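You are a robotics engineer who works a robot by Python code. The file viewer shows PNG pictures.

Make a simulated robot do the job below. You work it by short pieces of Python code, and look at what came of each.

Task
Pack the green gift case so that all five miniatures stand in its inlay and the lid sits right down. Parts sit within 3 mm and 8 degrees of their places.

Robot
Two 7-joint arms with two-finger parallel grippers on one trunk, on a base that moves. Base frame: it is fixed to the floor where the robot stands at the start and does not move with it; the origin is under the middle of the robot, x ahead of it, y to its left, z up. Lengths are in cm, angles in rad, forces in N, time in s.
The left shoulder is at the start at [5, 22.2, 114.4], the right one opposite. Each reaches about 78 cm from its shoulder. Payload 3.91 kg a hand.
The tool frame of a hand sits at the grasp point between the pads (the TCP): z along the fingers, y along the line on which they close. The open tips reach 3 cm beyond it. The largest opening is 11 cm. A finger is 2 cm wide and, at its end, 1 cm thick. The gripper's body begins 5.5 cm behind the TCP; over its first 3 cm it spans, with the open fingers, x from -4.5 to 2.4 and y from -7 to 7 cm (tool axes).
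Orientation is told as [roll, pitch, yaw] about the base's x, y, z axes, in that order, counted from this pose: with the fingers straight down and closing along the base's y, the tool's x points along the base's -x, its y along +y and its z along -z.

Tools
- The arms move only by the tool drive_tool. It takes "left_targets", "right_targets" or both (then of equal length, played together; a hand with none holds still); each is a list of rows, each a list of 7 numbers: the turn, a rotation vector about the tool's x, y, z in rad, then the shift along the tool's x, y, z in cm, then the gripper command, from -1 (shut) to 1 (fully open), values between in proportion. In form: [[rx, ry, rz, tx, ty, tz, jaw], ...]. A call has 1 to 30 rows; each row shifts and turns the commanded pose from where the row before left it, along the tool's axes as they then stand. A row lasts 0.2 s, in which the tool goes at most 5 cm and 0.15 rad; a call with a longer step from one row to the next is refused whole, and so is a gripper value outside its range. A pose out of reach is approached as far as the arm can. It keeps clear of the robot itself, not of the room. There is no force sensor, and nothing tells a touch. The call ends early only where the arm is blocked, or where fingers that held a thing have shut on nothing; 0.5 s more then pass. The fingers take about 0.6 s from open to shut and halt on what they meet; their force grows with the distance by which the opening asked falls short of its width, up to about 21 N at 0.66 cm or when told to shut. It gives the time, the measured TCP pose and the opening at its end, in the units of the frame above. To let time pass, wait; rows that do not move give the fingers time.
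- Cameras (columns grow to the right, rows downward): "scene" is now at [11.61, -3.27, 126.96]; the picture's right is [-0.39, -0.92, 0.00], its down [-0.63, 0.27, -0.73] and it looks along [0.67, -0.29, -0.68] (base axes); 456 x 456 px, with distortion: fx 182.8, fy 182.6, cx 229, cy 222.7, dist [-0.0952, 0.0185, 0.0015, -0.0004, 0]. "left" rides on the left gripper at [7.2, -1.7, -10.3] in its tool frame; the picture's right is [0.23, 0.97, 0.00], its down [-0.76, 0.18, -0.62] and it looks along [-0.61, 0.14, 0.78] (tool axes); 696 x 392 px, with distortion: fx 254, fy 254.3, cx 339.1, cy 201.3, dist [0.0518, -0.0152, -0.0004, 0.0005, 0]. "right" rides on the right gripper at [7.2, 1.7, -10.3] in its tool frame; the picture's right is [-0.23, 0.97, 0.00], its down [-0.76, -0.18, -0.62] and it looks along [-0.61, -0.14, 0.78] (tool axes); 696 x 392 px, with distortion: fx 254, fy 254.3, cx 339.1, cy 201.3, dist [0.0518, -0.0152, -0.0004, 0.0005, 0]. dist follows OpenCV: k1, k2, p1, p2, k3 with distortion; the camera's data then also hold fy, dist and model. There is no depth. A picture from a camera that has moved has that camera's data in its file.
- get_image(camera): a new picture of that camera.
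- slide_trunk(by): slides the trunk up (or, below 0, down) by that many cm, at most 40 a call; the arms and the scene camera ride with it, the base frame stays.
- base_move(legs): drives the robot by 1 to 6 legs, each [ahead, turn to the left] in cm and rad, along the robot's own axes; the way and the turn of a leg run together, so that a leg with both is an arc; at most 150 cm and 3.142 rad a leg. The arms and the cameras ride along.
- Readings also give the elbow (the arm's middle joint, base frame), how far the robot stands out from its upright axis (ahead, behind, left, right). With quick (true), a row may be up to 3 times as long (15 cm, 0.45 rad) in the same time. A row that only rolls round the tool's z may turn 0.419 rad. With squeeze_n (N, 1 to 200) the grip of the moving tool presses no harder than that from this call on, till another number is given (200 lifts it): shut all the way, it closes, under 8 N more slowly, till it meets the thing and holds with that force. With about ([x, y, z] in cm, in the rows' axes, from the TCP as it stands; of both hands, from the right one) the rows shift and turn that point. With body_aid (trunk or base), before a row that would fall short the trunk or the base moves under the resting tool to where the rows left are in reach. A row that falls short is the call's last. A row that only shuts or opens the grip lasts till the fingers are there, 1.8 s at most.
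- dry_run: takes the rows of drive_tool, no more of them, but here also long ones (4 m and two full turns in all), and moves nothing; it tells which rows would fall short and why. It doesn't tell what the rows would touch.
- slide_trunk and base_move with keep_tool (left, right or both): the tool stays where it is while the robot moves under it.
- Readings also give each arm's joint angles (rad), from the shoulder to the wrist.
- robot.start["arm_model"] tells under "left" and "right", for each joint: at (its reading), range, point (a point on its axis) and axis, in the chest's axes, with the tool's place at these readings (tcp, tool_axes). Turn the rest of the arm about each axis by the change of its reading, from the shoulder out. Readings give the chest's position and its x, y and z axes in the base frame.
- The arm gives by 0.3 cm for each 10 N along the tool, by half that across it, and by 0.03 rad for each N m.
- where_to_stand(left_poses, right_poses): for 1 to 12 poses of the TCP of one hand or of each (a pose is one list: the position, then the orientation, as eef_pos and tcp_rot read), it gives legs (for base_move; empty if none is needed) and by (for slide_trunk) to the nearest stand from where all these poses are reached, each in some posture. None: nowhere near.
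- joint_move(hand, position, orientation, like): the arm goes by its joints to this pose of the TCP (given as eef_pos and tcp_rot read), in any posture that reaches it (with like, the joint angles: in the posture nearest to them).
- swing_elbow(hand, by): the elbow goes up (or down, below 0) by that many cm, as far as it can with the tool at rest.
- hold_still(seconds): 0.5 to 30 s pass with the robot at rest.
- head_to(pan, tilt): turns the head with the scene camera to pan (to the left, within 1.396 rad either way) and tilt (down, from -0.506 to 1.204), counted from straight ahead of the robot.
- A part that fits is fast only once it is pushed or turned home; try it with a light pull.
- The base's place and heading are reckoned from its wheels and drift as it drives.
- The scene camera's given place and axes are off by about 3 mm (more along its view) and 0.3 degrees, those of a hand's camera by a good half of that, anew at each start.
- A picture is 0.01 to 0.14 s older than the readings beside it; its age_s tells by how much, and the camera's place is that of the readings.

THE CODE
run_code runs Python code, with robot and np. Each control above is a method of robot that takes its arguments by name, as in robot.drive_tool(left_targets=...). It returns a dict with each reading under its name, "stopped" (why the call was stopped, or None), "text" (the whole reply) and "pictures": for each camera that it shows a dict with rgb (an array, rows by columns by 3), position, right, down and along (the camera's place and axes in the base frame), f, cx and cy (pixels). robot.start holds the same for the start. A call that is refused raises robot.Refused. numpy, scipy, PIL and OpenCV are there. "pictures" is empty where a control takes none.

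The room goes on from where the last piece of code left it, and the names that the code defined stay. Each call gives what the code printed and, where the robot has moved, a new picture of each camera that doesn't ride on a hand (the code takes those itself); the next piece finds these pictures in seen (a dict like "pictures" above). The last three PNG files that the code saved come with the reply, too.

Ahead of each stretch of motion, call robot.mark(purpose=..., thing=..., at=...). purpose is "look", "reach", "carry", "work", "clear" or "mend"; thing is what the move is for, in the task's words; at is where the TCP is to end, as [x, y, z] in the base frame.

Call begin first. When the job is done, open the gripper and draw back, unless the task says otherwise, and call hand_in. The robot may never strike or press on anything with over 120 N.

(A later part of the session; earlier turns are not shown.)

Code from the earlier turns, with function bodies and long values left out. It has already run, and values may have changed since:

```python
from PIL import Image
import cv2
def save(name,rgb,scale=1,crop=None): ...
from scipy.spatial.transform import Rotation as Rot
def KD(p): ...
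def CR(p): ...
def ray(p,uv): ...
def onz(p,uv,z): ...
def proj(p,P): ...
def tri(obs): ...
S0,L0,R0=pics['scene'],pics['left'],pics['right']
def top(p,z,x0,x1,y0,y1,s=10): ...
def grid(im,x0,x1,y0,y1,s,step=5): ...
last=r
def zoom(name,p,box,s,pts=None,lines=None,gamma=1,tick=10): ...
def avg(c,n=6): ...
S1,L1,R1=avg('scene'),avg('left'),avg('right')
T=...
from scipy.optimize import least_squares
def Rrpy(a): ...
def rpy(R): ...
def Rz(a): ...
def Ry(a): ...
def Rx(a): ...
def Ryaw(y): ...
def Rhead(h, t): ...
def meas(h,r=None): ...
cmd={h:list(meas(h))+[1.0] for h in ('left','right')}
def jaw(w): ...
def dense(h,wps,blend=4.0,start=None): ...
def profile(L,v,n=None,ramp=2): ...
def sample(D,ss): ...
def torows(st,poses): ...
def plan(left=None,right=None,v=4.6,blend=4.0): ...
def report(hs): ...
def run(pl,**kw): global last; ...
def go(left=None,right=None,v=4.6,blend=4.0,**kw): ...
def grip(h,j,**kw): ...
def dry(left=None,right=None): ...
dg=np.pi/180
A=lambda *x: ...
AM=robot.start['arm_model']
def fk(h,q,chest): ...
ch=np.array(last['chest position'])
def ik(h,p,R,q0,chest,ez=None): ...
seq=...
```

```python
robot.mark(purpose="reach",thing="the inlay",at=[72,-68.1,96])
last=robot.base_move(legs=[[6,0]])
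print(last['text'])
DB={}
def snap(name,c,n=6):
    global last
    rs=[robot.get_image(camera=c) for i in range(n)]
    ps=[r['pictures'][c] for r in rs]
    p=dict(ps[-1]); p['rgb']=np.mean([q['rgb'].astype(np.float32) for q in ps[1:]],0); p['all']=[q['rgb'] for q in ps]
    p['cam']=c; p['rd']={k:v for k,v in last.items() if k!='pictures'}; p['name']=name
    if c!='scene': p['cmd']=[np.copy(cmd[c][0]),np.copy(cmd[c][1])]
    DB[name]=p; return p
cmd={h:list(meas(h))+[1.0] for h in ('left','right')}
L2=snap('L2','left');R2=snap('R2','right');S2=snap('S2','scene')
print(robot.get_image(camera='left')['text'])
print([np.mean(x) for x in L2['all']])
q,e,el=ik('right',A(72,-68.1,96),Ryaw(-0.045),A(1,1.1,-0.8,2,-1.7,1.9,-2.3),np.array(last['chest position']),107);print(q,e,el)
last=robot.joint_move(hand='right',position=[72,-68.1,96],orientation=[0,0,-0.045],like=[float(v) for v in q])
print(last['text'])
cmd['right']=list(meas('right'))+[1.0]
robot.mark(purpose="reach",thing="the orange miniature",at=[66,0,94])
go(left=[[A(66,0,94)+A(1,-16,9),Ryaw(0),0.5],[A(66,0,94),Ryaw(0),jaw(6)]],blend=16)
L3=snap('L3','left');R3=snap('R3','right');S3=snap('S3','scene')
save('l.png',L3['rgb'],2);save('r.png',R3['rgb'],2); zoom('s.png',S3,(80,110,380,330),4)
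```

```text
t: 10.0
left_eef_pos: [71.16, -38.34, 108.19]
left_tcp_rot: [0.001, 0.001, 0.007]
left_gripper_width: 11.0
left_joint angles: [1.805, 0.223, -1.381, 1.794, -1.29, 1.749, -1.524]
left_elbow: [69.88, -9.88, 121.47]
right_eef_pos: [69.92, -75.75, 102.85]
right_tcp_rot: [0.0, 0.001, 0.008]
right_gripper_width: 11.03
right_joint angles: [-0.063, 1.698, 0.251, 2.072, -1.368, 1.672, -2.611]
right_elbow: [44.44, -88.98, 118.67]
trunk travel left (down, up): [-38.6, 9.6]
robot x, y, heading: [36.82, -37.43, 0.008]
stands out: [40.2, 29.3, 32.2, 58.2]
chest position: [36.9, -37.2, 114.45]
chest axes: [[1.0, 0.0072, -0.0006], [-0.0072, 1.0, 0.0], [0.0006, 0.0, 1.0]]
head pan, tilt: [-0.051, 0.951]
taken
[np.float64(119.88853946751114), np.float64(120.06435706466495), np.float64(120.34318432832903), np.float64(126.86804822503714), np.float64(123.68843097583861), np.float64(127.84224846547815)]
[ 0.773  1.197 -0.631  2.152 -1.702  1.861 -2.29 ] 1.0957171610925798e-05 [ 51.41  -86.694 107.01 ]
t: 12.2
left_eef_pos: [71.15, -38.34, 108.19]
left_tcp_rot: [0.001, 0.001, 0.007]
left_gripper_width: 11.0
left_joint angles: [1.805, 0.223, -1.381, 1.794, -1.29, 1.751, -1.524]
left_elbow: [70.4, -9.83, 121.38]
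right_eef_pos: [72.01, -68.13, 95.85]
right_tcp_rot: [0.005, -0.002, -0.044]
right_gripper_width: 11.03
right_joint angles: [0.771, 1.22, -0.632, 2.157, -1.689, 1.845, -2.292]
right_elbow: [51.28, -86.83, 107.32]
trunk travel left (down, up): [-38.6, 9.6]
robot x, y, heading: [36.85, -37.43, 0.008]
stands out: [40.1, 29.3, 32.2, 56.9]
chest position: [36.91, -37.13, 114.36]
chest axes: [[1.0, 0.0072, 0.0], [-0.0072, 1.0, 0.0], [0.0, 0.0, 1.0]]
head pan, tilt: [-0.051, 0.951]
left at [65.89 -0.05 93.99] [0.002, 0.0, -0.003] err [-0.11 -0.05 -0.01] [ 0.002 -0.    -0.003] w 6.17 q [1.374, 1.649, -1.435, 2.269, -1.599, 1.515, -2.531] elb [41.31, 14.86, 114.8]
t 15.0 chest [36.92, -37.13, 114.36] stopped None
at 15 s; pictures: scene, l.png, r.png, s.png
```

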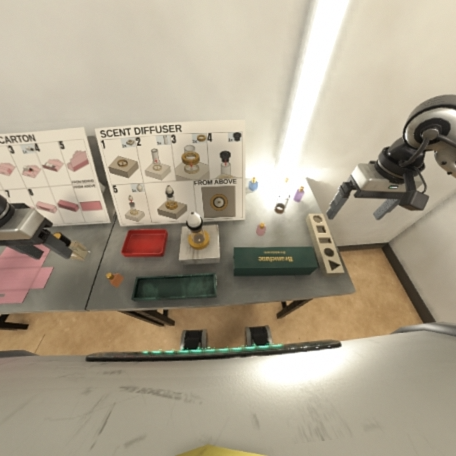

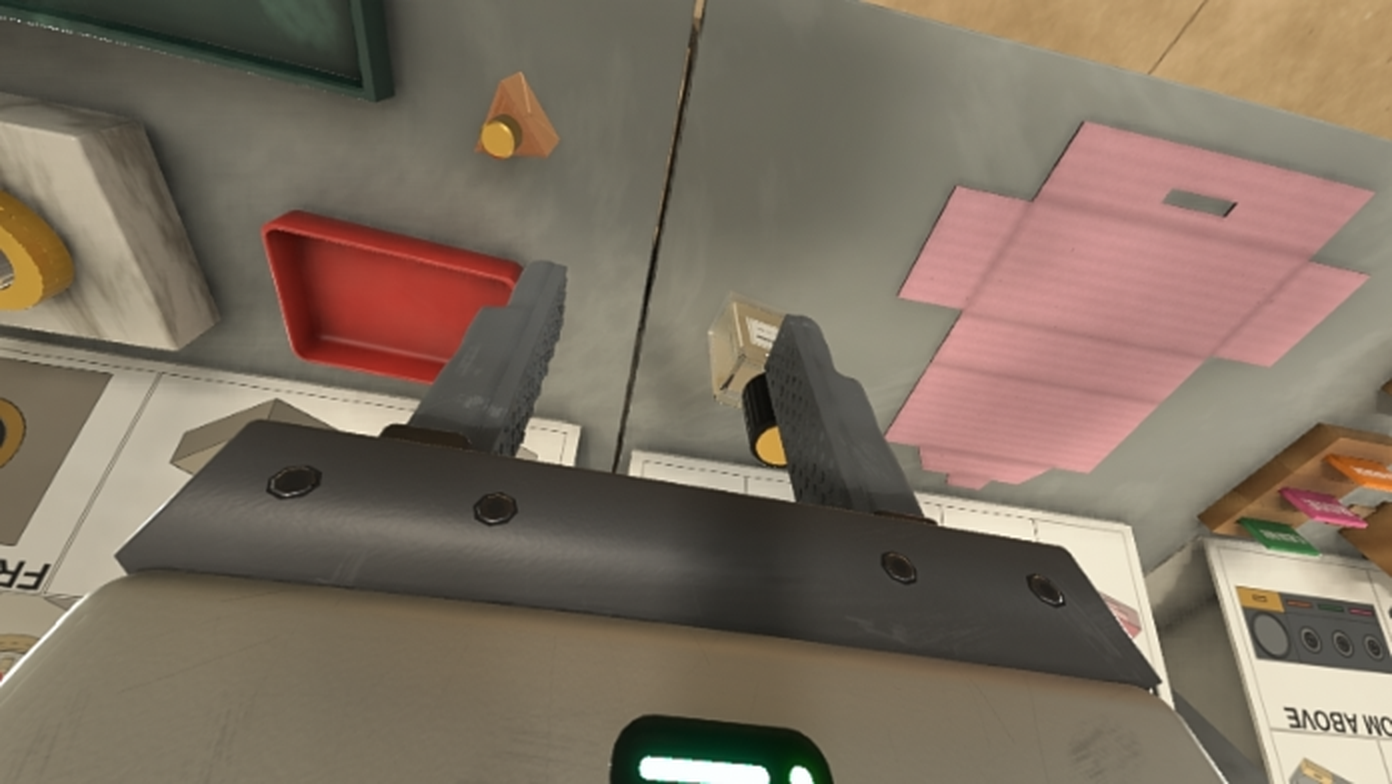

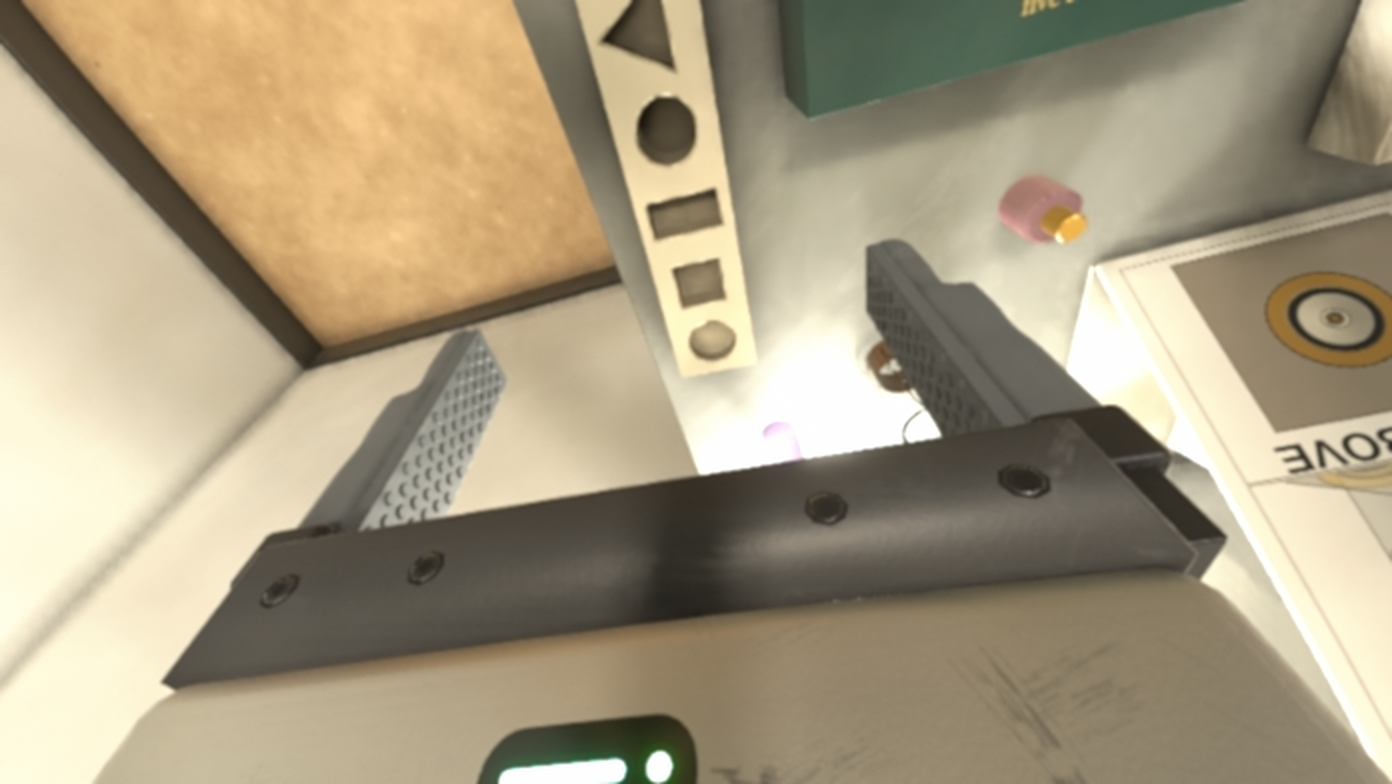

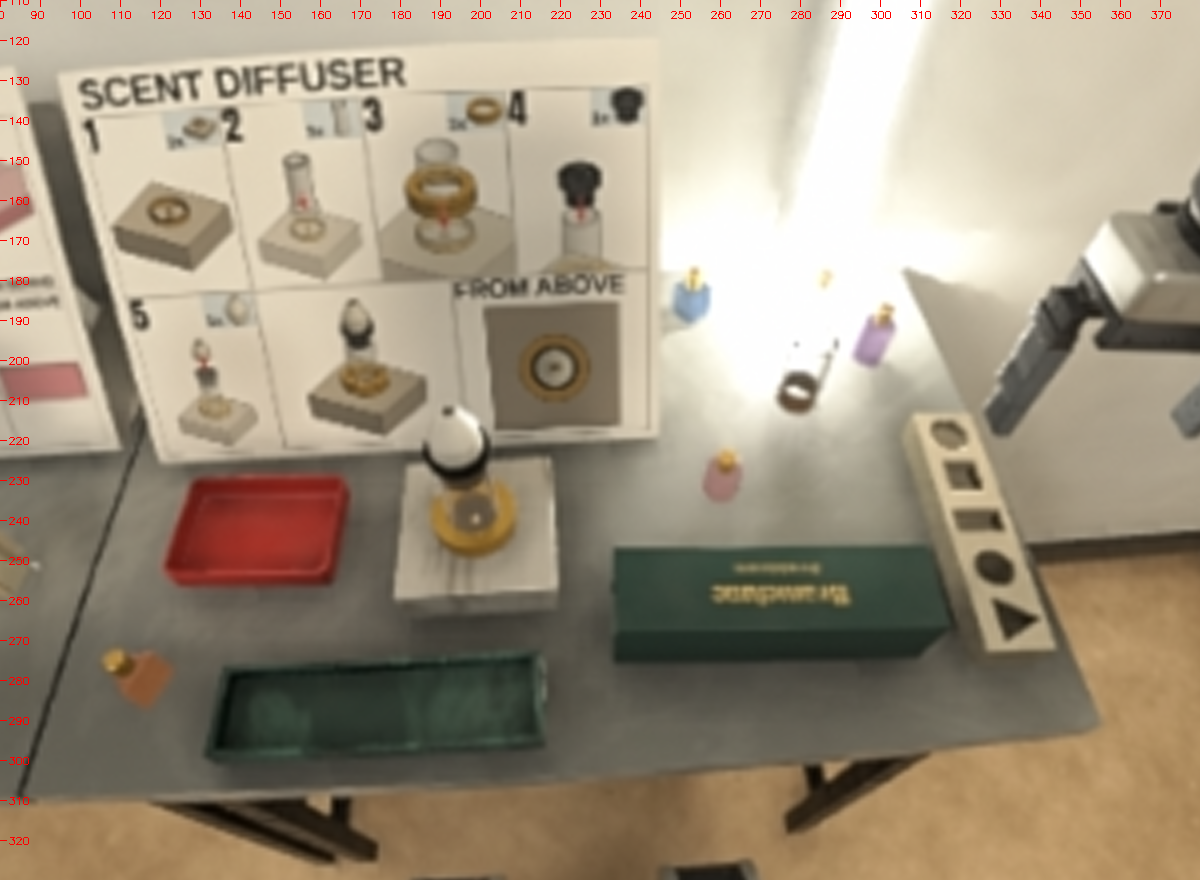

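```python
from scipy.ndimage import map_coordinates,gaussian_filter1d
def seg(a,b,n,m=0.08):
    a=np.array(a,float);b=np.array(b,float);t=np.linspace(m,1-m,n)[:,None]
    return a+(b-a)*t,np.tile((b-a)/np.linalg.norm(b-a),(n,1))
def circ(c,r,n,a0=0,a1=2*np.pi):
    a=np.linspace(a0,a1,n)
    return np.array(c)+r*np.stack([np.cos(a),np.sin(a),0*a],1),np.stack([-np.sin(a),np.cos(a),0*a],1)
def poly(V,ns,m=0.12): return [seg(V[i],V[(i+1)%len(V)],ns[i%len(ns)],m if ns[i%len(ns)]<25 else m/5) for i in range(len(V))]
def rect(cx,cy,a,b,z): return [(cx-a/2,cy-b/2,z),(cx+a/2,cy-b/2,z),(cx+a/2,cy+b/2,z),(cx-a/2,cy+b/2,z)]
def inlay_model(g,m=0.15):
    L,W,pt,r1,r2,ra,rb,sq,ts,ty=g
    E=poly(rect(0,0,L,W,0),[50,12],m)
    E+=poly(rect(0,0,ra,rb,0),[5,10],m)+poly(rect(pt,0,sq,sq,0),[7],m)
    hh=ts*np.sqrt(3)/2
    E+=poly([(-2*pt+ts/2,ty+hh/3,0),(-2*pt-ts/2,ty+hh/3,0),(-2*pt,ty-2*hh/3,0)],[8],m*1.3)
    E+=[circ((-pt,0,0),r1,28),circ((2*pt,0,0),r2,28)]
    return E
def cat(E): return np.vstack([e[0] for e in E]),np.vstack([e[1] for e in E])
def X(pose,P): return P@Rot.from_rotvec(pose[3:6]).as_matrix().T+pose[:3]
def find_edges(p,Pw,Tw,rng=3,pol=0,thr=6,chan=None):
    uv=proj(p,Pw); t=proj(p,Pw+0.01*Tw)-uv; t/=np.linalg.norm(t,axis=1)[:,None]; n=np.stack([-t[:,1],t[:,0]],1)
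    s=np.arange(-rng-1.5,rng+1.51,0.1)
    img=np.asarray(p['rgb'],np.float32)
    chans=[img@np.array(chan,np.float32)] if chan is not None else ([img.mean(2)] if np.any(pol) else [img[...,k] for k in range(3)])
    G=[]
    for im in chans:
        pr=0
        for o in (-1,0,1):
            q=uv[:,None]+n[:,None]*s[None,:,None]+t[:,None]*o
            pr=pr+map_coordinates(im,[q[...,1],q[...,0]],order=3,mode='nearest')/3
        G.append(gaussian_filter1d(pr,5,axis=1,order=1)*10)
    g=G[0]*np.reshape(pol,(-1,1)) if np.any(pol) else np.sqrt(np.mean(np.square(G),0))
    g=g[:,15:-15]; ss=s[15:-15]; k=g.argmax(1); st=g.max(1)
    q=uv+n*ss[k][:,None]; H,Wd=img.shape[:2]
    ok=(st>thr)&(k>0)&(k<len(ss)-1)&(q[:,0]>2)&(q[:,0]<Wd-3)&(q[:,1]>2)&(q[:,1]<H-3)&(((Pw-p['position'])@p['along'])>1)
    if 'mask' in p:
        ok&=p['mask'][np.clip(q[:,1].round().astype(int),0,H-1),np.clip(q[:,0].round().astype(int),0,Wd-1)]
    return q,n,ok
# nominal camera in tool frame
def camtool(p):
    t,R=meas(p['cam'],p['rd']); return R.T@(p['position']-t),R.T@CR(p)
for k in ('L2','L3','R2','R3'):
    c,M=camtool(DB[k]); print(k,c,M.T.ravel())
def toolcam(p,ext=None):
    c,M=ext or EXT[p['cam']]; q=dict(p); q['position']=c; q['right'],q['down'],q['along']=M.T; return q
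def orth(M): return Rot.from_matrix(M).as_matrix()
EXT={'left':(camtool(L3)[0],orth(camtool(L3)[1])),'right':(camtool(R3)[0],orth(camtool(R3)[1]))}
EXT0=dict(EXT)
zoom('r.png',R3,(140,100,540,290),3.4)
```

```text
L2 [  7.313  -1.748 -10.474] [ 0.227  0.974  0.001 -0.762  0.178 -0.623 -0.607  0.141  0.782]
L3 [  7.265  -1.701 -10.443] [ 0.227  0.974 -0.001 -0.763  0.177 -0.622 -0.606  0.142  0.783]
R2 [  7.178   1.577 -10.293] [-0.228  0.974  0.002 -0.761 -0.177 -0.623 -0.607 -0.143  0.782]
R3 [  7.245   1.845 -10.414] [-0.228  0.974  0.    -0.761 -0.178 -0.624 -0.607 -0.143  0.782]
at 15 s; pictures: r.png
```

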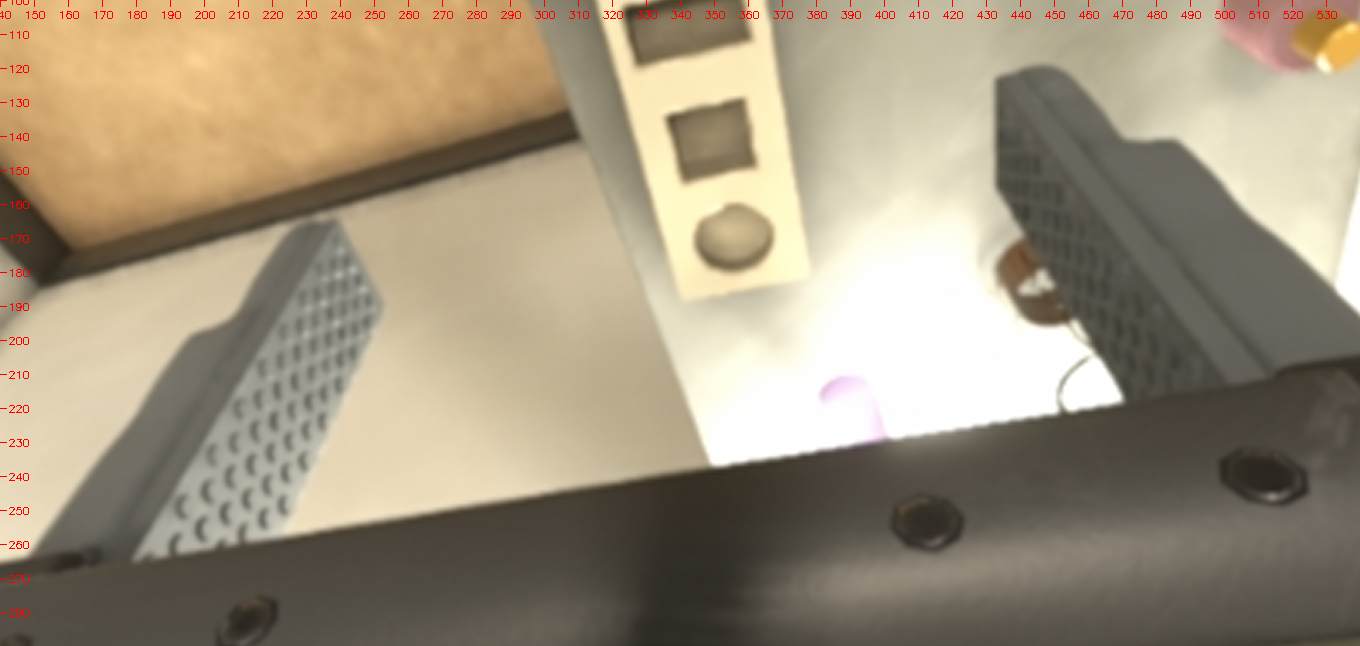

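```python
for a,b in ((L0,R0),(L1,R1),(L2,R2)):
    print(CR(a).T@(b['position']-a['position']),Rot.from_matrix(CR(a).T@CR(b)).as_rotvec())
print(L2['position']-L1['position'],R2['position']-R1['position'],S2['position']-S1['position'],S3['position']-S2['position'])
def tiles(name,items,half=14,s=12,cols=4,gamma=1):
    ims=[]
    for p,uv in items:
        u,v=int(round(uv[0])),int(round(uv[1]))
        zoom('/tmp/z.jpg',p,(u-half,v-half,u+half,v+half),s,pts=[uv],tick=5,gamma=gamma); ims.append(np.array(Image.open('/tmp/z.jpg')))
    while len(ims)%cols: ims.append(ims[0]*0)
    save(name,np.vstack([np.hstack(ims[i:i+cols]) for i in range(0,len(ims),cols)]))
FR=[(238.5,165),(253,190),(433,123),(433,155),(139.5,295),(212.5,283.5),(412.5,253.5),(511,240.5)]
FL=[(237,123),(237,155),(433,165),(418.5,190),(147,241),(247,254),(449,284),(523,295)]
tiles('r.png',[(R1,u) for u in FR],gamma=0.7); tiles('l.png',[(L0,u) for u in FL],gamma=0.7)
```

```text
[-32.781 -10.281  -1.281] [-0.    -0.285  0.359]
[-32.843 -10.3    -1.325] [-0.    -0.284  0.356]
[-32.878 -10.509  -1.329] [ 0.    -0.287  0.357]
[ 6.05 -0.01  0.07] [ 5.84 -0.08 -0.06] [ 5.98  0.05 -0.01] [-0.01  0.   -0.05]
at 15 s; pictures: r.png, l.png
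```

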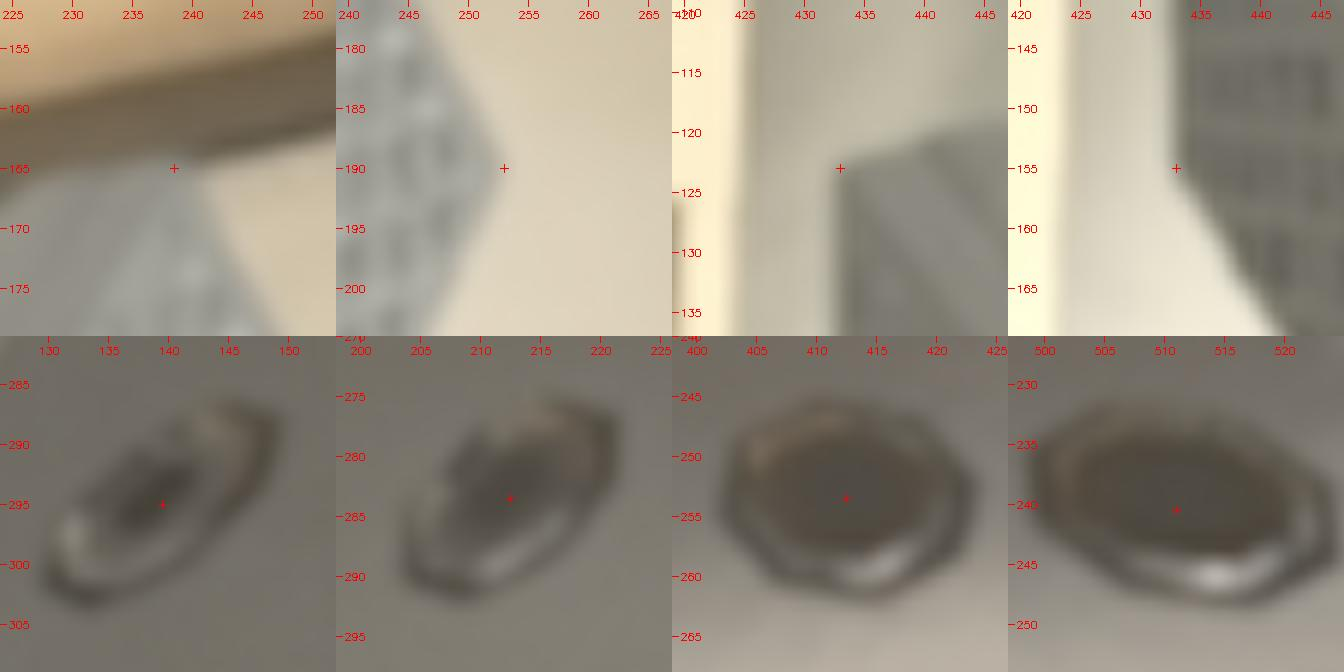

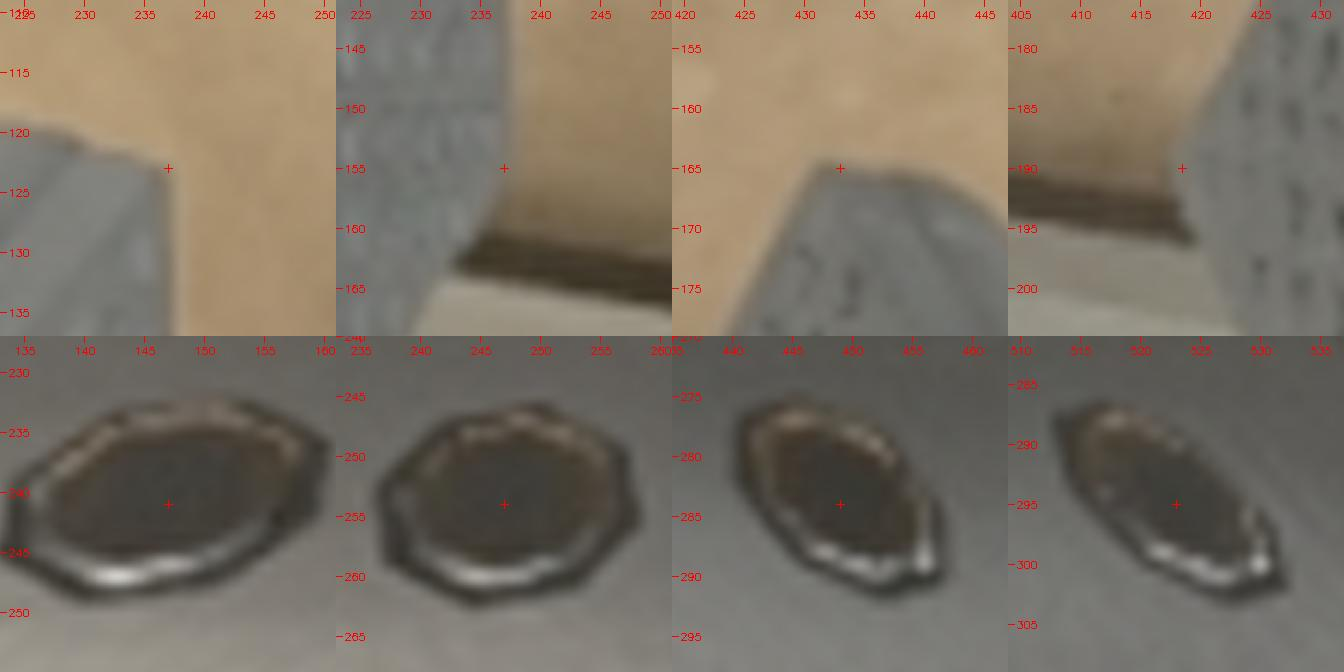

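```python
FR=np.array([(239.2,163.8),(253.2,189.8),(432.6,122.6),(432.7,155.5),(139.2,294.6),(212.6,283.3),(412.6,253.6),(511.6,240.0)])
FL=np.array([(237.3,123.2),(237.6,156),(431.3,164.2),(417.4,190.2),(146.7,240.8),(247.2,254),(449,283.7),(522.5,294.9)])
def nomM(sg):
    al=A(-0.607,-0.142*sg,0.782); al/=np.linalg.norm(al); ri=A(-0.2277*sg,0.9737,0); ri-=al*(ri@al); ri/=np.linalg.norm(ri)
    return np.stack([ri,np.cross(al,ri),al],1)
NOM={'right':(A(7.22,1.7,-10.33),nomM(1)),'left':(A(7.22,-1.7,-10.33),nomM(-1))}
def mkext(h,x): return NOM[h][0]+x[:3],Rot.from_rotvec(x[3:6]).as_matrix()@NOM[h][1]
def f(x):
    hw,hy,tz,sx,sz,y1,y2=x[12:]
    P=np.array([(hw,-hy,tz),(-hw,-hy,tz),(hw,hy,tz),(-hw,hy,tz),(sx,-y2,sz),(sx,-y1,sz),(sx,y1,sz),(sx,y2,sz)])
    r=[(proj(toolcam(R3,mkext('right',x[:6])),P)-FR).ravel()/0.3,(proj(toolcam(L3,mkext('left',x[6:12])),P)-FL).ravel()/0.3]
    return np.r_[r[0],r[1],x[0:3]/.2,x[3:6]/.003,x[6:9]/.2,x[9:12]/.003,(hw-1)/.1,(hy-5.5)/.03,(tz-3)/.1]
s=least_squares(f,np.r_[np.zeros(12),1,5.5,3,1.5,-6,2.8,5.5]);print(s.x,s.fun[:32]*.3); print(np.sqrt(np.diag(np.linalg.inv(s.jac.T@s.jac))))
EXT={'right':mkext('right',s.x[:6]),'left':mkext('left',s.x[6:12])}; XC=s.x.copy()
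```

```text
[-0.096  0.169  0.155 -0.002 -0.001 -0.005 -0.004  0.21   0.154 -0.001
  0.002  0.003  0.974  5.52   2.923  2.321 -6.382  2.49   4.54 ] [-0.05   0.066  0.378  0.362  0.093 -0.017 -0.236 -0.376 -0.019 -0.008
 -0.087 -0.134  0.067 -0.019 -0.026  0.135 -0.178 -0.182  0.342 -0.429
  0.012  0.223  0.05   0.453 -0.068  0.085  0.042  0.263 -0.015 -0.258
 -0.017 -0.139]
[0.045 0.027 0.093 0.001 0.002 0.001 0.045 0.023 0.093 0.001 0.002 0.001
 0.008 0.027 0.085 0.043 0.09  0.023 0.041]
at 15 s; pictures: none, as the robot has not moved
```

```python
def toolpose(p):
    h=p['cam']; c,M=NOM[h]
    R=orth(CR(p))@M.T; t=p['position']-R@c
    if 'rd' in p:
        t2,R2_=meas(h,p['rd']); t=(t+t2)/2; R=Rot.from_matrix([R,R2_]).mean().as_matrix()
    return t,R
def wcam(p,d=None,tp=None):
    t,R=tp or toolpose(p)
    if d is not None: t=t+d[:3]; R=Rot.from_rotvec(d[3:6]).as_matrix()@R
    c,M=EXT[p['cam']]; q=dict(p); q['position']=t+R@c; q['right'],q['down'],q['along']=(R@M).T; q['tool']=(t,R); return q
def gmask(p,w,pad=5):
    tc=toolcam(p); m=np.zeros((392,696),np.uint8)
    for sg in (-1,1):
        V=[(x,sg*(w/2+y),z) for x in (-1.02,1.02) for y,z in ((0,3),(1.0,3),(1.6,0),(2.1,-4.5),(0,-4.5))]
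        cv2.fillConvexPoly(m,cv2.convexHull(proj(tc,V).astype(np.int32)),1)
    a,b=((0,286),(696,184)) if p['cam']=='right' else ((0,190),(696,298))
    cv2.fillPoly(m,[np.array([a,b,(696,392),(0,392)],np.int32)],1)
    return cv2.dilate(m,np.ones((2*pad+1,2*pad+1),np.uint8))==0
for p,c in ((L0,'left'),(L1,'left'),(R0,'right'),(R1,'right')): p['cam']=c
for p in (L1,R1,L2,R2,R3): p['mask']=gmask(p,11)
L3['mask']=gmask(L3,6.17)
def mfit(ps,model,x0,prior=None,rngs=(5,3,2,2),pol=0,thr=6,sp=0.06,sr=0.0015,sig=0.6,vis=None,chan=None,verbose=True):
    """model(x)->(P,T) in world; per picture pose noise"""
    n=len(x0); x=np.r_[x0,np.zeros(6*len(ps))]; tps=[toolpose(p) for p in ps]
    for rng in rngs:
        obs=[]; P,T=model(x[:n])
        for i,p in enumerate(ps):
            c=wcam(p,x[n+6*i:n+6*i+6],tps[i]); q,nn,ok=find_edges(c,P,T,rng,pol,thr,chan)
            if vis is not None: ok&=vis(c,P,x[:n])
            obs.append((q,nn,ok))
        def res(x):
            P,T=model(x[:n]); return [((proj(wcam(p,x[n+6*i:n+6*i+6],tps[i]),P)-obs[i][0])*obs[i][1]).sum(1)[obs[i][2]] for i,p in enumerate(ps)]
        def f(x):
            r=np.concatenate(res(x)); k=rng/4; r=np.sign(r)*k*np.sqrt(np.log1p((r/k)**2))
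            return np.r_[r/sig,x[n:]/np.tile([sp]*3+[sr]*3,len(ps)),prior(x[:n]) if prior else []]
        s=least_squares(f,x,x_scale='jac'); x=s.x
    if verbose:
        for i,r in enumerate(res(x)): print('  ',ps[i].get('name',i),len(r),'mad %.2f'%np.median(np.abs(r)),x[n+6*i:n+6*i+6])
    global SD; SD=np.sqrt(np.diag(np.linalg.pinv(s.jac.T@s.jac)))[:n]
    return x[:n],[wcam(p,x[n+6*i:n+6*i+6],tps[i]) for i,p in enumerate(ps)]
def place(E,t,yaw):
    P,T=cat(E); R=Rz(yaw); return P@R.T+t,T@R.T
g0=[20.4,5.1,4,1.43,1.43,1.9,3.85,2.6,3.4,0]
mod=lambda x:place(inlay_model(x[4:]),x[:3],x[3])
x,cs=mfit([R1,R2,R3,L1,L2],mod,np.r_[73.75,-68.15,78.9,-0.045,g0])
print(x,SD); xin=x
def draw(name,c,E,t,yaw,box,s,**k):
    R=Rz(yaw) if np.isscalar(yaw) else yaw
    zoom(name,c,box,s,lines=[proj(c,e[0]@R.T+t) for e in E],**k)
draw('r.png',cs[2],inlay_model(x[4:],0),x[:3],x[3],(260,0,420,200),6)
draw('l.png',cs[3],inlay_model(x[4:],0),x[:3],x[3],(60,0,180,160),7)
```

```text
0 247 mad 0.10 [-0.011 -0.015 -0.018 -0.     0.001 -0.001]
   R2 235 mad 0.10 [ 0.     0.039  0.022  0.001 -0.    -0.   ]
   R3 239 mad 0.11 [-0.042 -0.051  0.009 -0.001  0.001  0.   ]
   3 231 mad 0.20 [ 0.073  0.026 -0.009  0.     0.     0.003]
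   L2 160 mad 0.20 [-0.019  0.002 -0.004 -0.     0.001 -0.   ]
[ 73.805 -67.967  78.791  -0.04   20.41    5.033   3.979   1.434   1.45
   1.899   3.757   2.599   3.366  -0.004] [0.043 0.036 0.082 0.001 0.053 0.013 0.01  0.008 0.009 0.017 0.027 0.017
 0.029 0.013]
at 15 s; pictures: r.png, l.png
```

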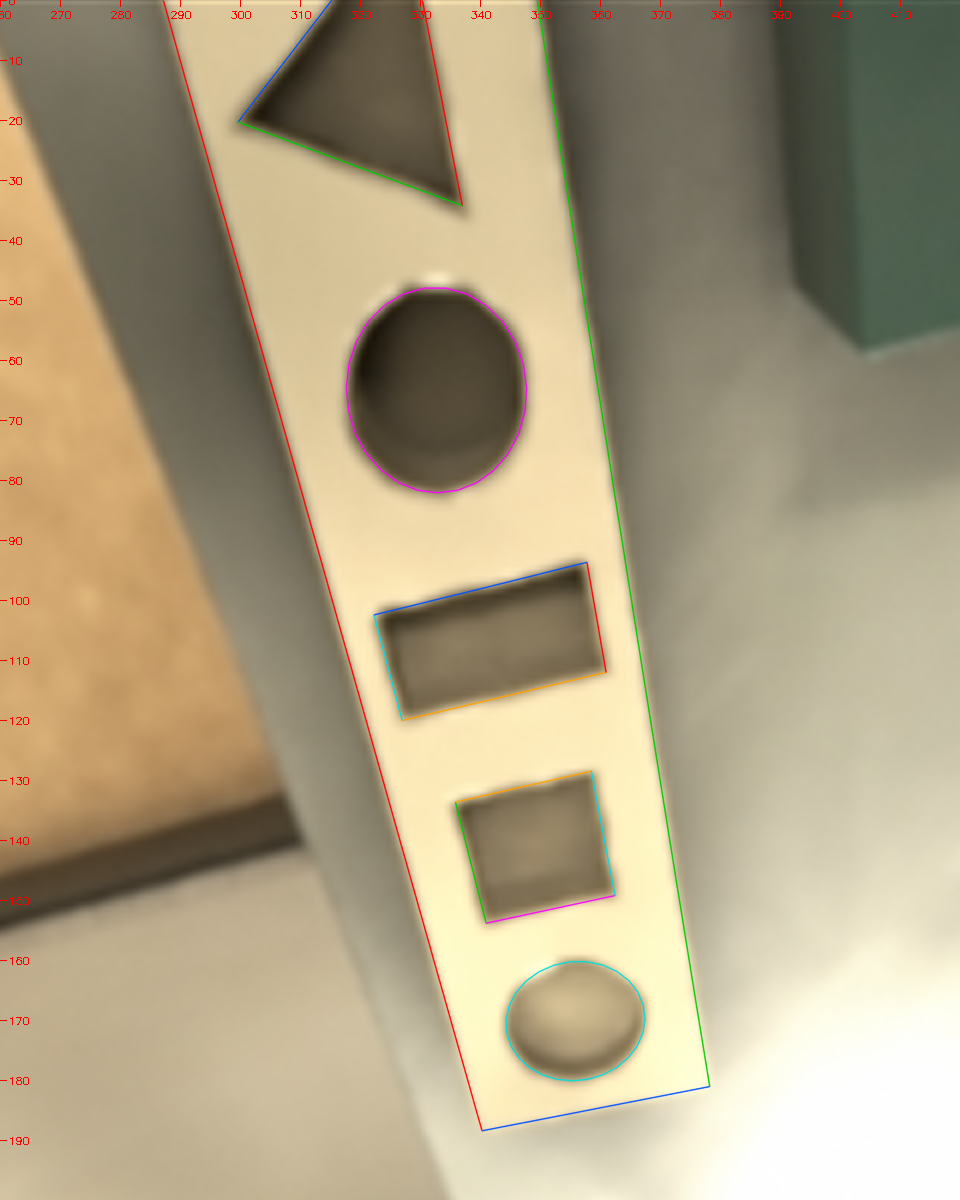

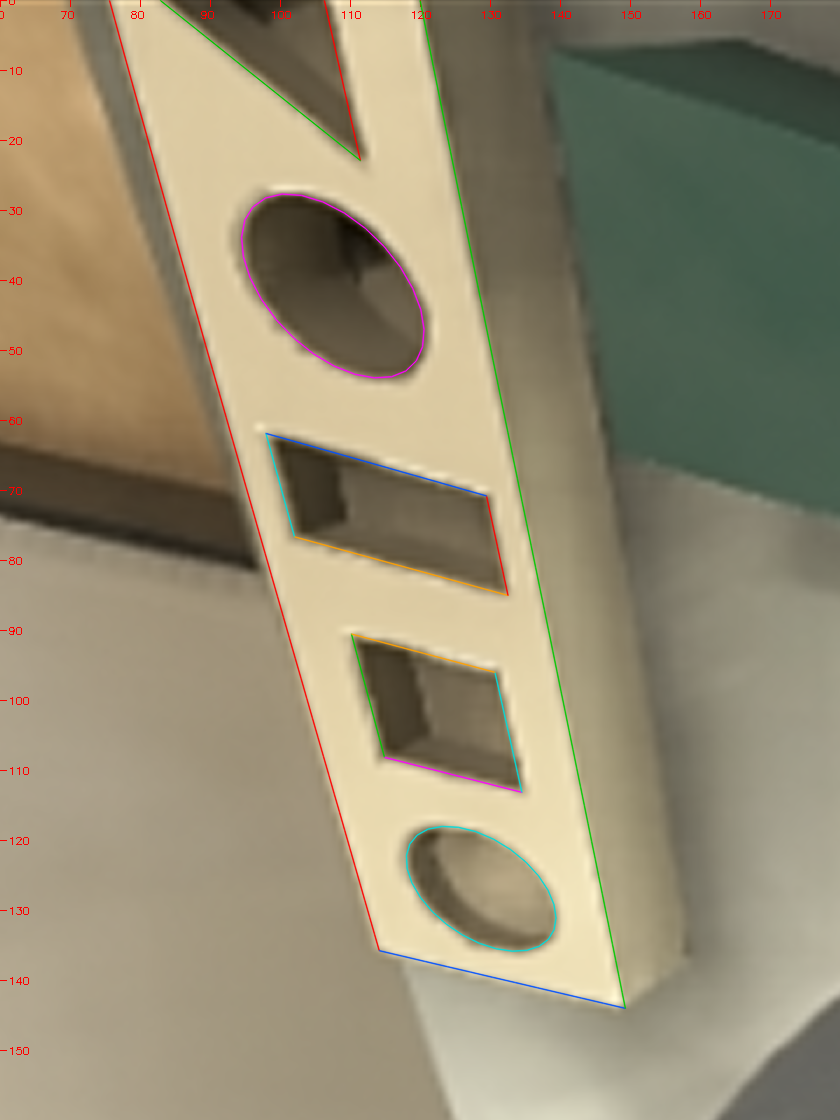

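```python
W={k:wcam(p) for k,p in dict(L1=L1,L2=L2,L3=L3,R1=R1,R2=R2,R3=R3).items()}
for k,c in zip(['R1','R2','R3','L1','L2'],cs): W[k]=c
def zat(c,uv,xy):
    o,d=ray(c,uv); t=((np.array(xy)-o[:2])@d[:2])/(d[:2]@d[:2]); return o+d*t
cor=Rz(xin[3])@A(xin[4]/2,xin[5]/2,0)+xin[:3]
print(cor,zat(W['L1'],(158,136.5),cor[:2]))
for nm,pt,uv in (('rect',(0.95,-1.88,0),(109.3,74.3)),('sq',(5.28,-1.3,0),(121.3,105))):
    cor=Rz(xin[3])@A(*pt)+xin[:3]; print(nm,cor,zat(W['L1'],uv,cor[:2]))
for k in ('lid nr top','lid nr bot','lid fr top','lid fl top','pinkcap'):
    print(k,*tri([(W['L1'],T[k][0][1]),(W['R1'],T[k][1][1])]))
zoom('l.png',L3,(120,0,300,100),8,gamma=0.7)
zoom('l2.png',L2,(350,0,590,110),6,gamma=0.7)
```

```text
[ 84.102 -65.861  78.791] [ 84.037 -65.927  76.041]
rect [ 74.679 -69.884  78.791] [ 74.692 -69.876  77.347]
sq [ 79.028 -69.477  78.791] [ 79.032 -69.475  77.342]
lid nr top [ 64.532 -61.48   81.595] [0.02, 0.02]
lid nr bot [ 64.545 -61.462  75.825] [0.0, 0.0]
lid fr top [ 70.467 -61.731  81.67 ] [0.01, 0.01]
lid fl top [ 71.276 -40.188  81.747] [0.06, 0.06]
pinkcap [ 79.316 -49.428  80.305] [0.01, 0.01]
at 15 s; pictures: l.png, l2.png
```

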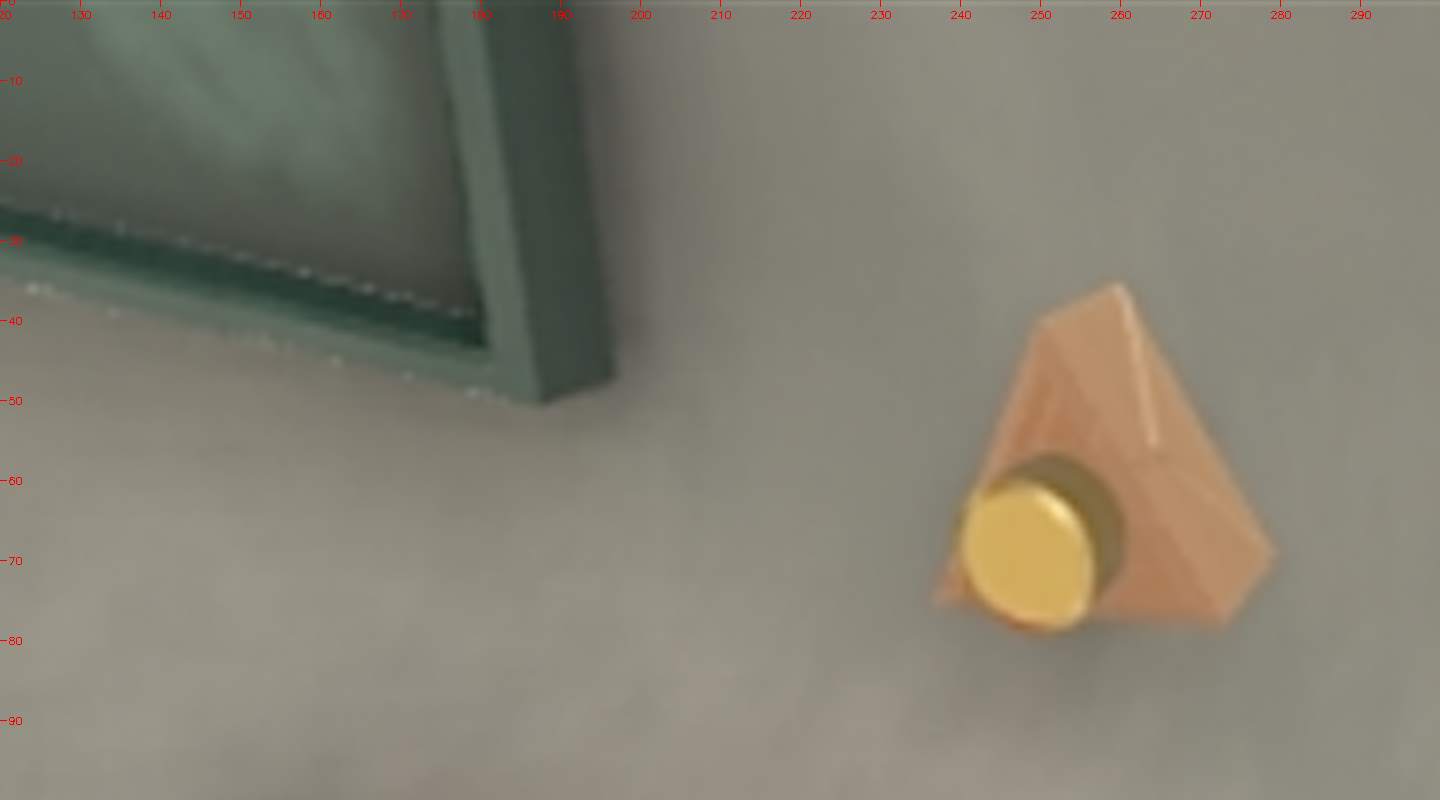

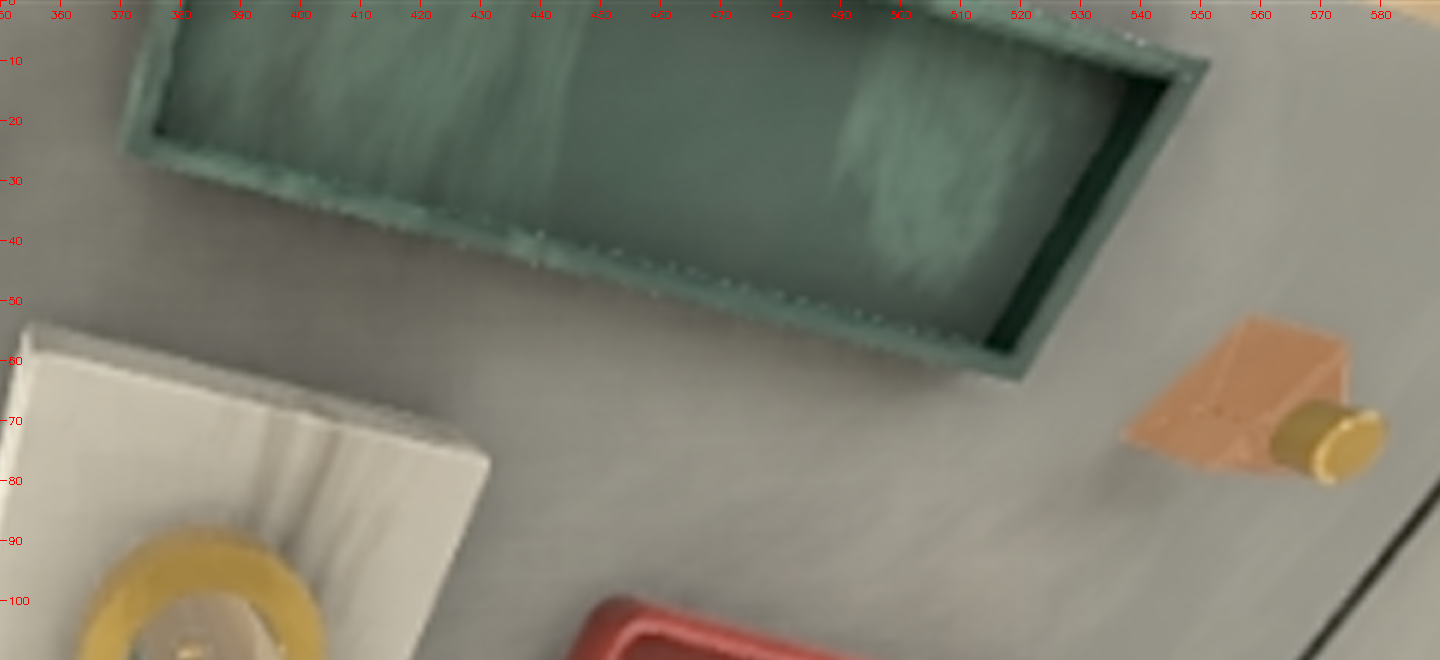

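```python
print('tray fl outer',*tri([(W['L1'],(493,106.2)),(W['L2'],(520.2,63.5)),(W['L3'],(187.7,50.6))]))
P_,_=tri([(W['L1'],(493,106.2)),(W['L2'],(520.2,63.5)),(W['L3'],(187.7,50.6))]); print(zat(W['L3'],(196.8,47),P_[:2]))
print('orange cap',*tri([(W['L1'],(541.3,117.5)),(W['L2'],(575,74.3)),(W['L3'],(248.5,69.3))]))
print('orange near bottom',*tri([(W['L1'],(528.3,95)),(W['L2'],(558.5,52.5)),(W['L3'],(260,35.2))]))
print('orange near top',*tri([(W['L1'],(541.7,102.3)),(W['L2'],(574.8,56.7)),(W['L3'],(249.6,40))]))
def tray_model(g,m=0.1):
    L,W_,l,w=g
    return poly(rect(0,0,L,W_,0),[50,14],m)+poly(rect(0,0,l,w,0),[50,14],m)
mod=lambda x:place(tray_model(x[4:]),x[:3],x[3])
xt,cs=mfit([L1,L2,L3],mod,A(62.7,-24.2,77.3,-np.pi/2+0.022,21.6,6.0,20.7,5.15),rngs=(2,1.5,1.5,1.2,1.2),thr=3)
print(xt,SD)
draw('l.png',cs[0],tray_model(xt[4:],0),xt[:3],xt[3],(345,10,535,120),7,gamma=0.7)
draw('l2.png',cs[2],tray_model(xt[4:],0),xt[:3],xt[3],(0,0,220,70),6,gamma=0.7)
def lid_model(g,m=0.1): return poly(rect(0,0,g[0],g[1],0),[50,14],m)
mod=lambda x:place(lid_model(x[4:]),x[:3],x[3])
xl,cs=mfit([L1,L2,R1,R2,R3],mod,A(67.9,-50.85,81.65,-np.pi/2-0.038,21.56,5.95),rngs=(3,2,1.5,1.5),thr=3)
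print(xl,SD)
```

```text
tray fl outer [ 65.442 -13.568  77.963] [0.04, 0.08, 0.04]
[ 65.39  -13.597  76.04 ]
orange cap [64.894 -7.66  80.835] [0.1, 0.11, 0.01]
orange near bottom [63.143 -7.915 75.873] [0.08, 0.12, 0.05]
orange near top [63.16  -7.968 79.279] [0.03, 0.09, 0.07]
   0 239 mad 0.20 [ 0.02   0.006  0.009  0.    -0.    -0.001]
   L2 145 mad 0.20 [-0.036 -0.011 -0.009 -0.     0.001  0.   ]
   L3 66 mad 0.10 [ 0.016  0.005  0.    -0.    -0.     0.001]
[ 62.72  -24.284  77.498  -1.552  21.976   6.036  20.837   5.261] [0.044 0.047 0.095 0.001 0.065 0.021 0.048 0.019]
   0 125 mad 0.19 [ 0.055  0.03  -0.019  0.001 -0.001  0.002]
   L2 65 mad 0.20 [-0.058 -0.007 -0.006 -0.     0.001  0.   ]
   2 121 mad 0.10 [-0.009 -0.028  0.009  0.002  0.    -0.002]
   R2 58 mad 0.10 [ 0.024  0.056  0.028  0.001 -0.    -0.   ]
   R3 44 mad 0.10 [-0.013 -0.051 -0.012 -0.001  0.     0.001]
[ 67.894 -50.866  81.871  -1.612  21.565   5.933] [0.037 0.038 0.089 0.001 0.045 0.017]
at 15 s; pictures: l.png, l2.png
```

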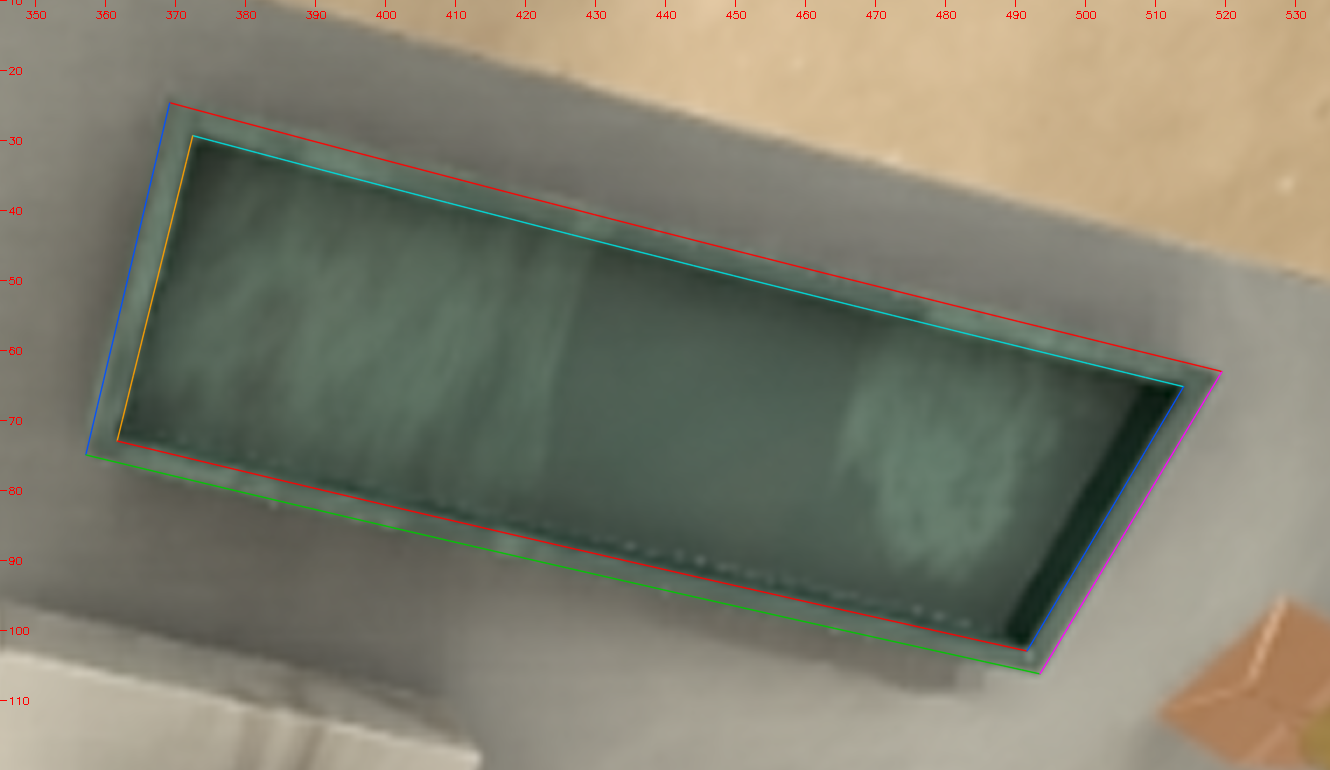

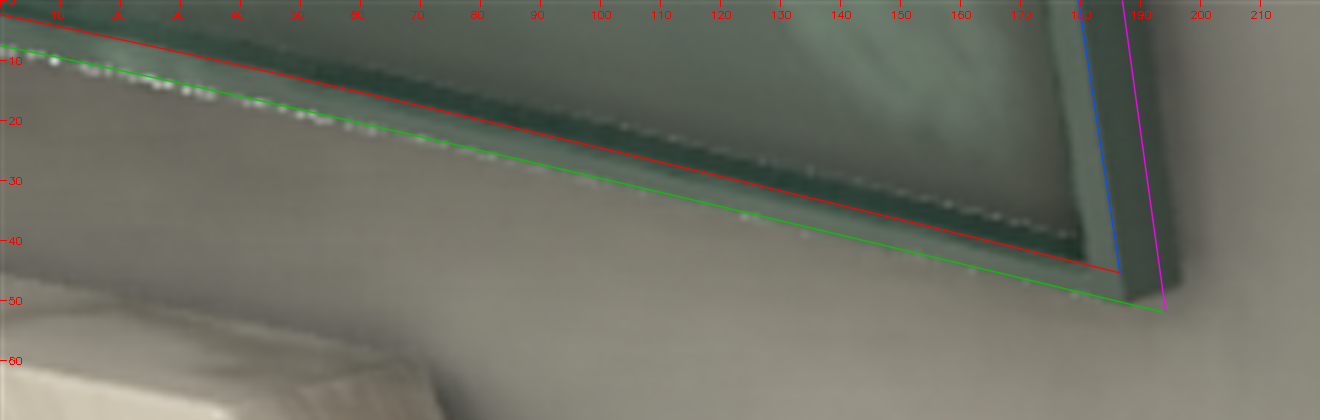

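```python
mod=lambda x:place(tray_model(x[4:]),x[:3],x[3])
xt,cs=mfit([L1,L2,L3],mod,A(62.69,-24.45,77.96,-1.552,21.72,5.97,20.6,5.2),rngs=(2,1.5,1.5,1.2,1.2),thr=3)
print(xt,SD)
draw('l.png',cs[0],tray_model(xt[4:],0),xt[:3],xt[3],(345,10,535,120),7,gamma=0.7)
draw('l2.png',cs[2],tray_model(xt[4:],0),xt[:3],xt[3],(0,0,220,70),6,gamma=0.7)
for off in (0,-3.8):
    gp=xin[:3]+Rz(xin[3])@A(off,0,0)
    tp_=xt[:3]+Rz(xt[3])@A(off,0,0)
    dry(right=[[gp+A(0,0,2),Ryaw(xin[3]),1],[gp+A(0,0,10),Ryaw(xin[3]),1],[A(63,-50,90),Ryaw(xt[3]),1],[tp_+A(0,0,10),Ryaw(xt[3]),1],[tp_+A(0,0,3),Ryaw(xt[3]),1]])
```

```text
0 239 mad 0.20 [ 0.027  0.003  0.009  0.    -0.001 -0.001]
   L2 146 mad 0.21 [-0.06  -0.013 -0.011 -0.     0.001  0.001]
   L3 63 mad 0.10 [ 0.032  0.01   0.003 -0.    -0.     0.001]
[ 62.689 -24.425  77.852  -1.552  21.785   5.986  20.655   5.215] [0.044 0.047 0.094 0.001 0.064 0.021 0.048 0.019]
every row is in reach
every row is in reach
at 15 s; pictures: scene, l.png, l2.png
```

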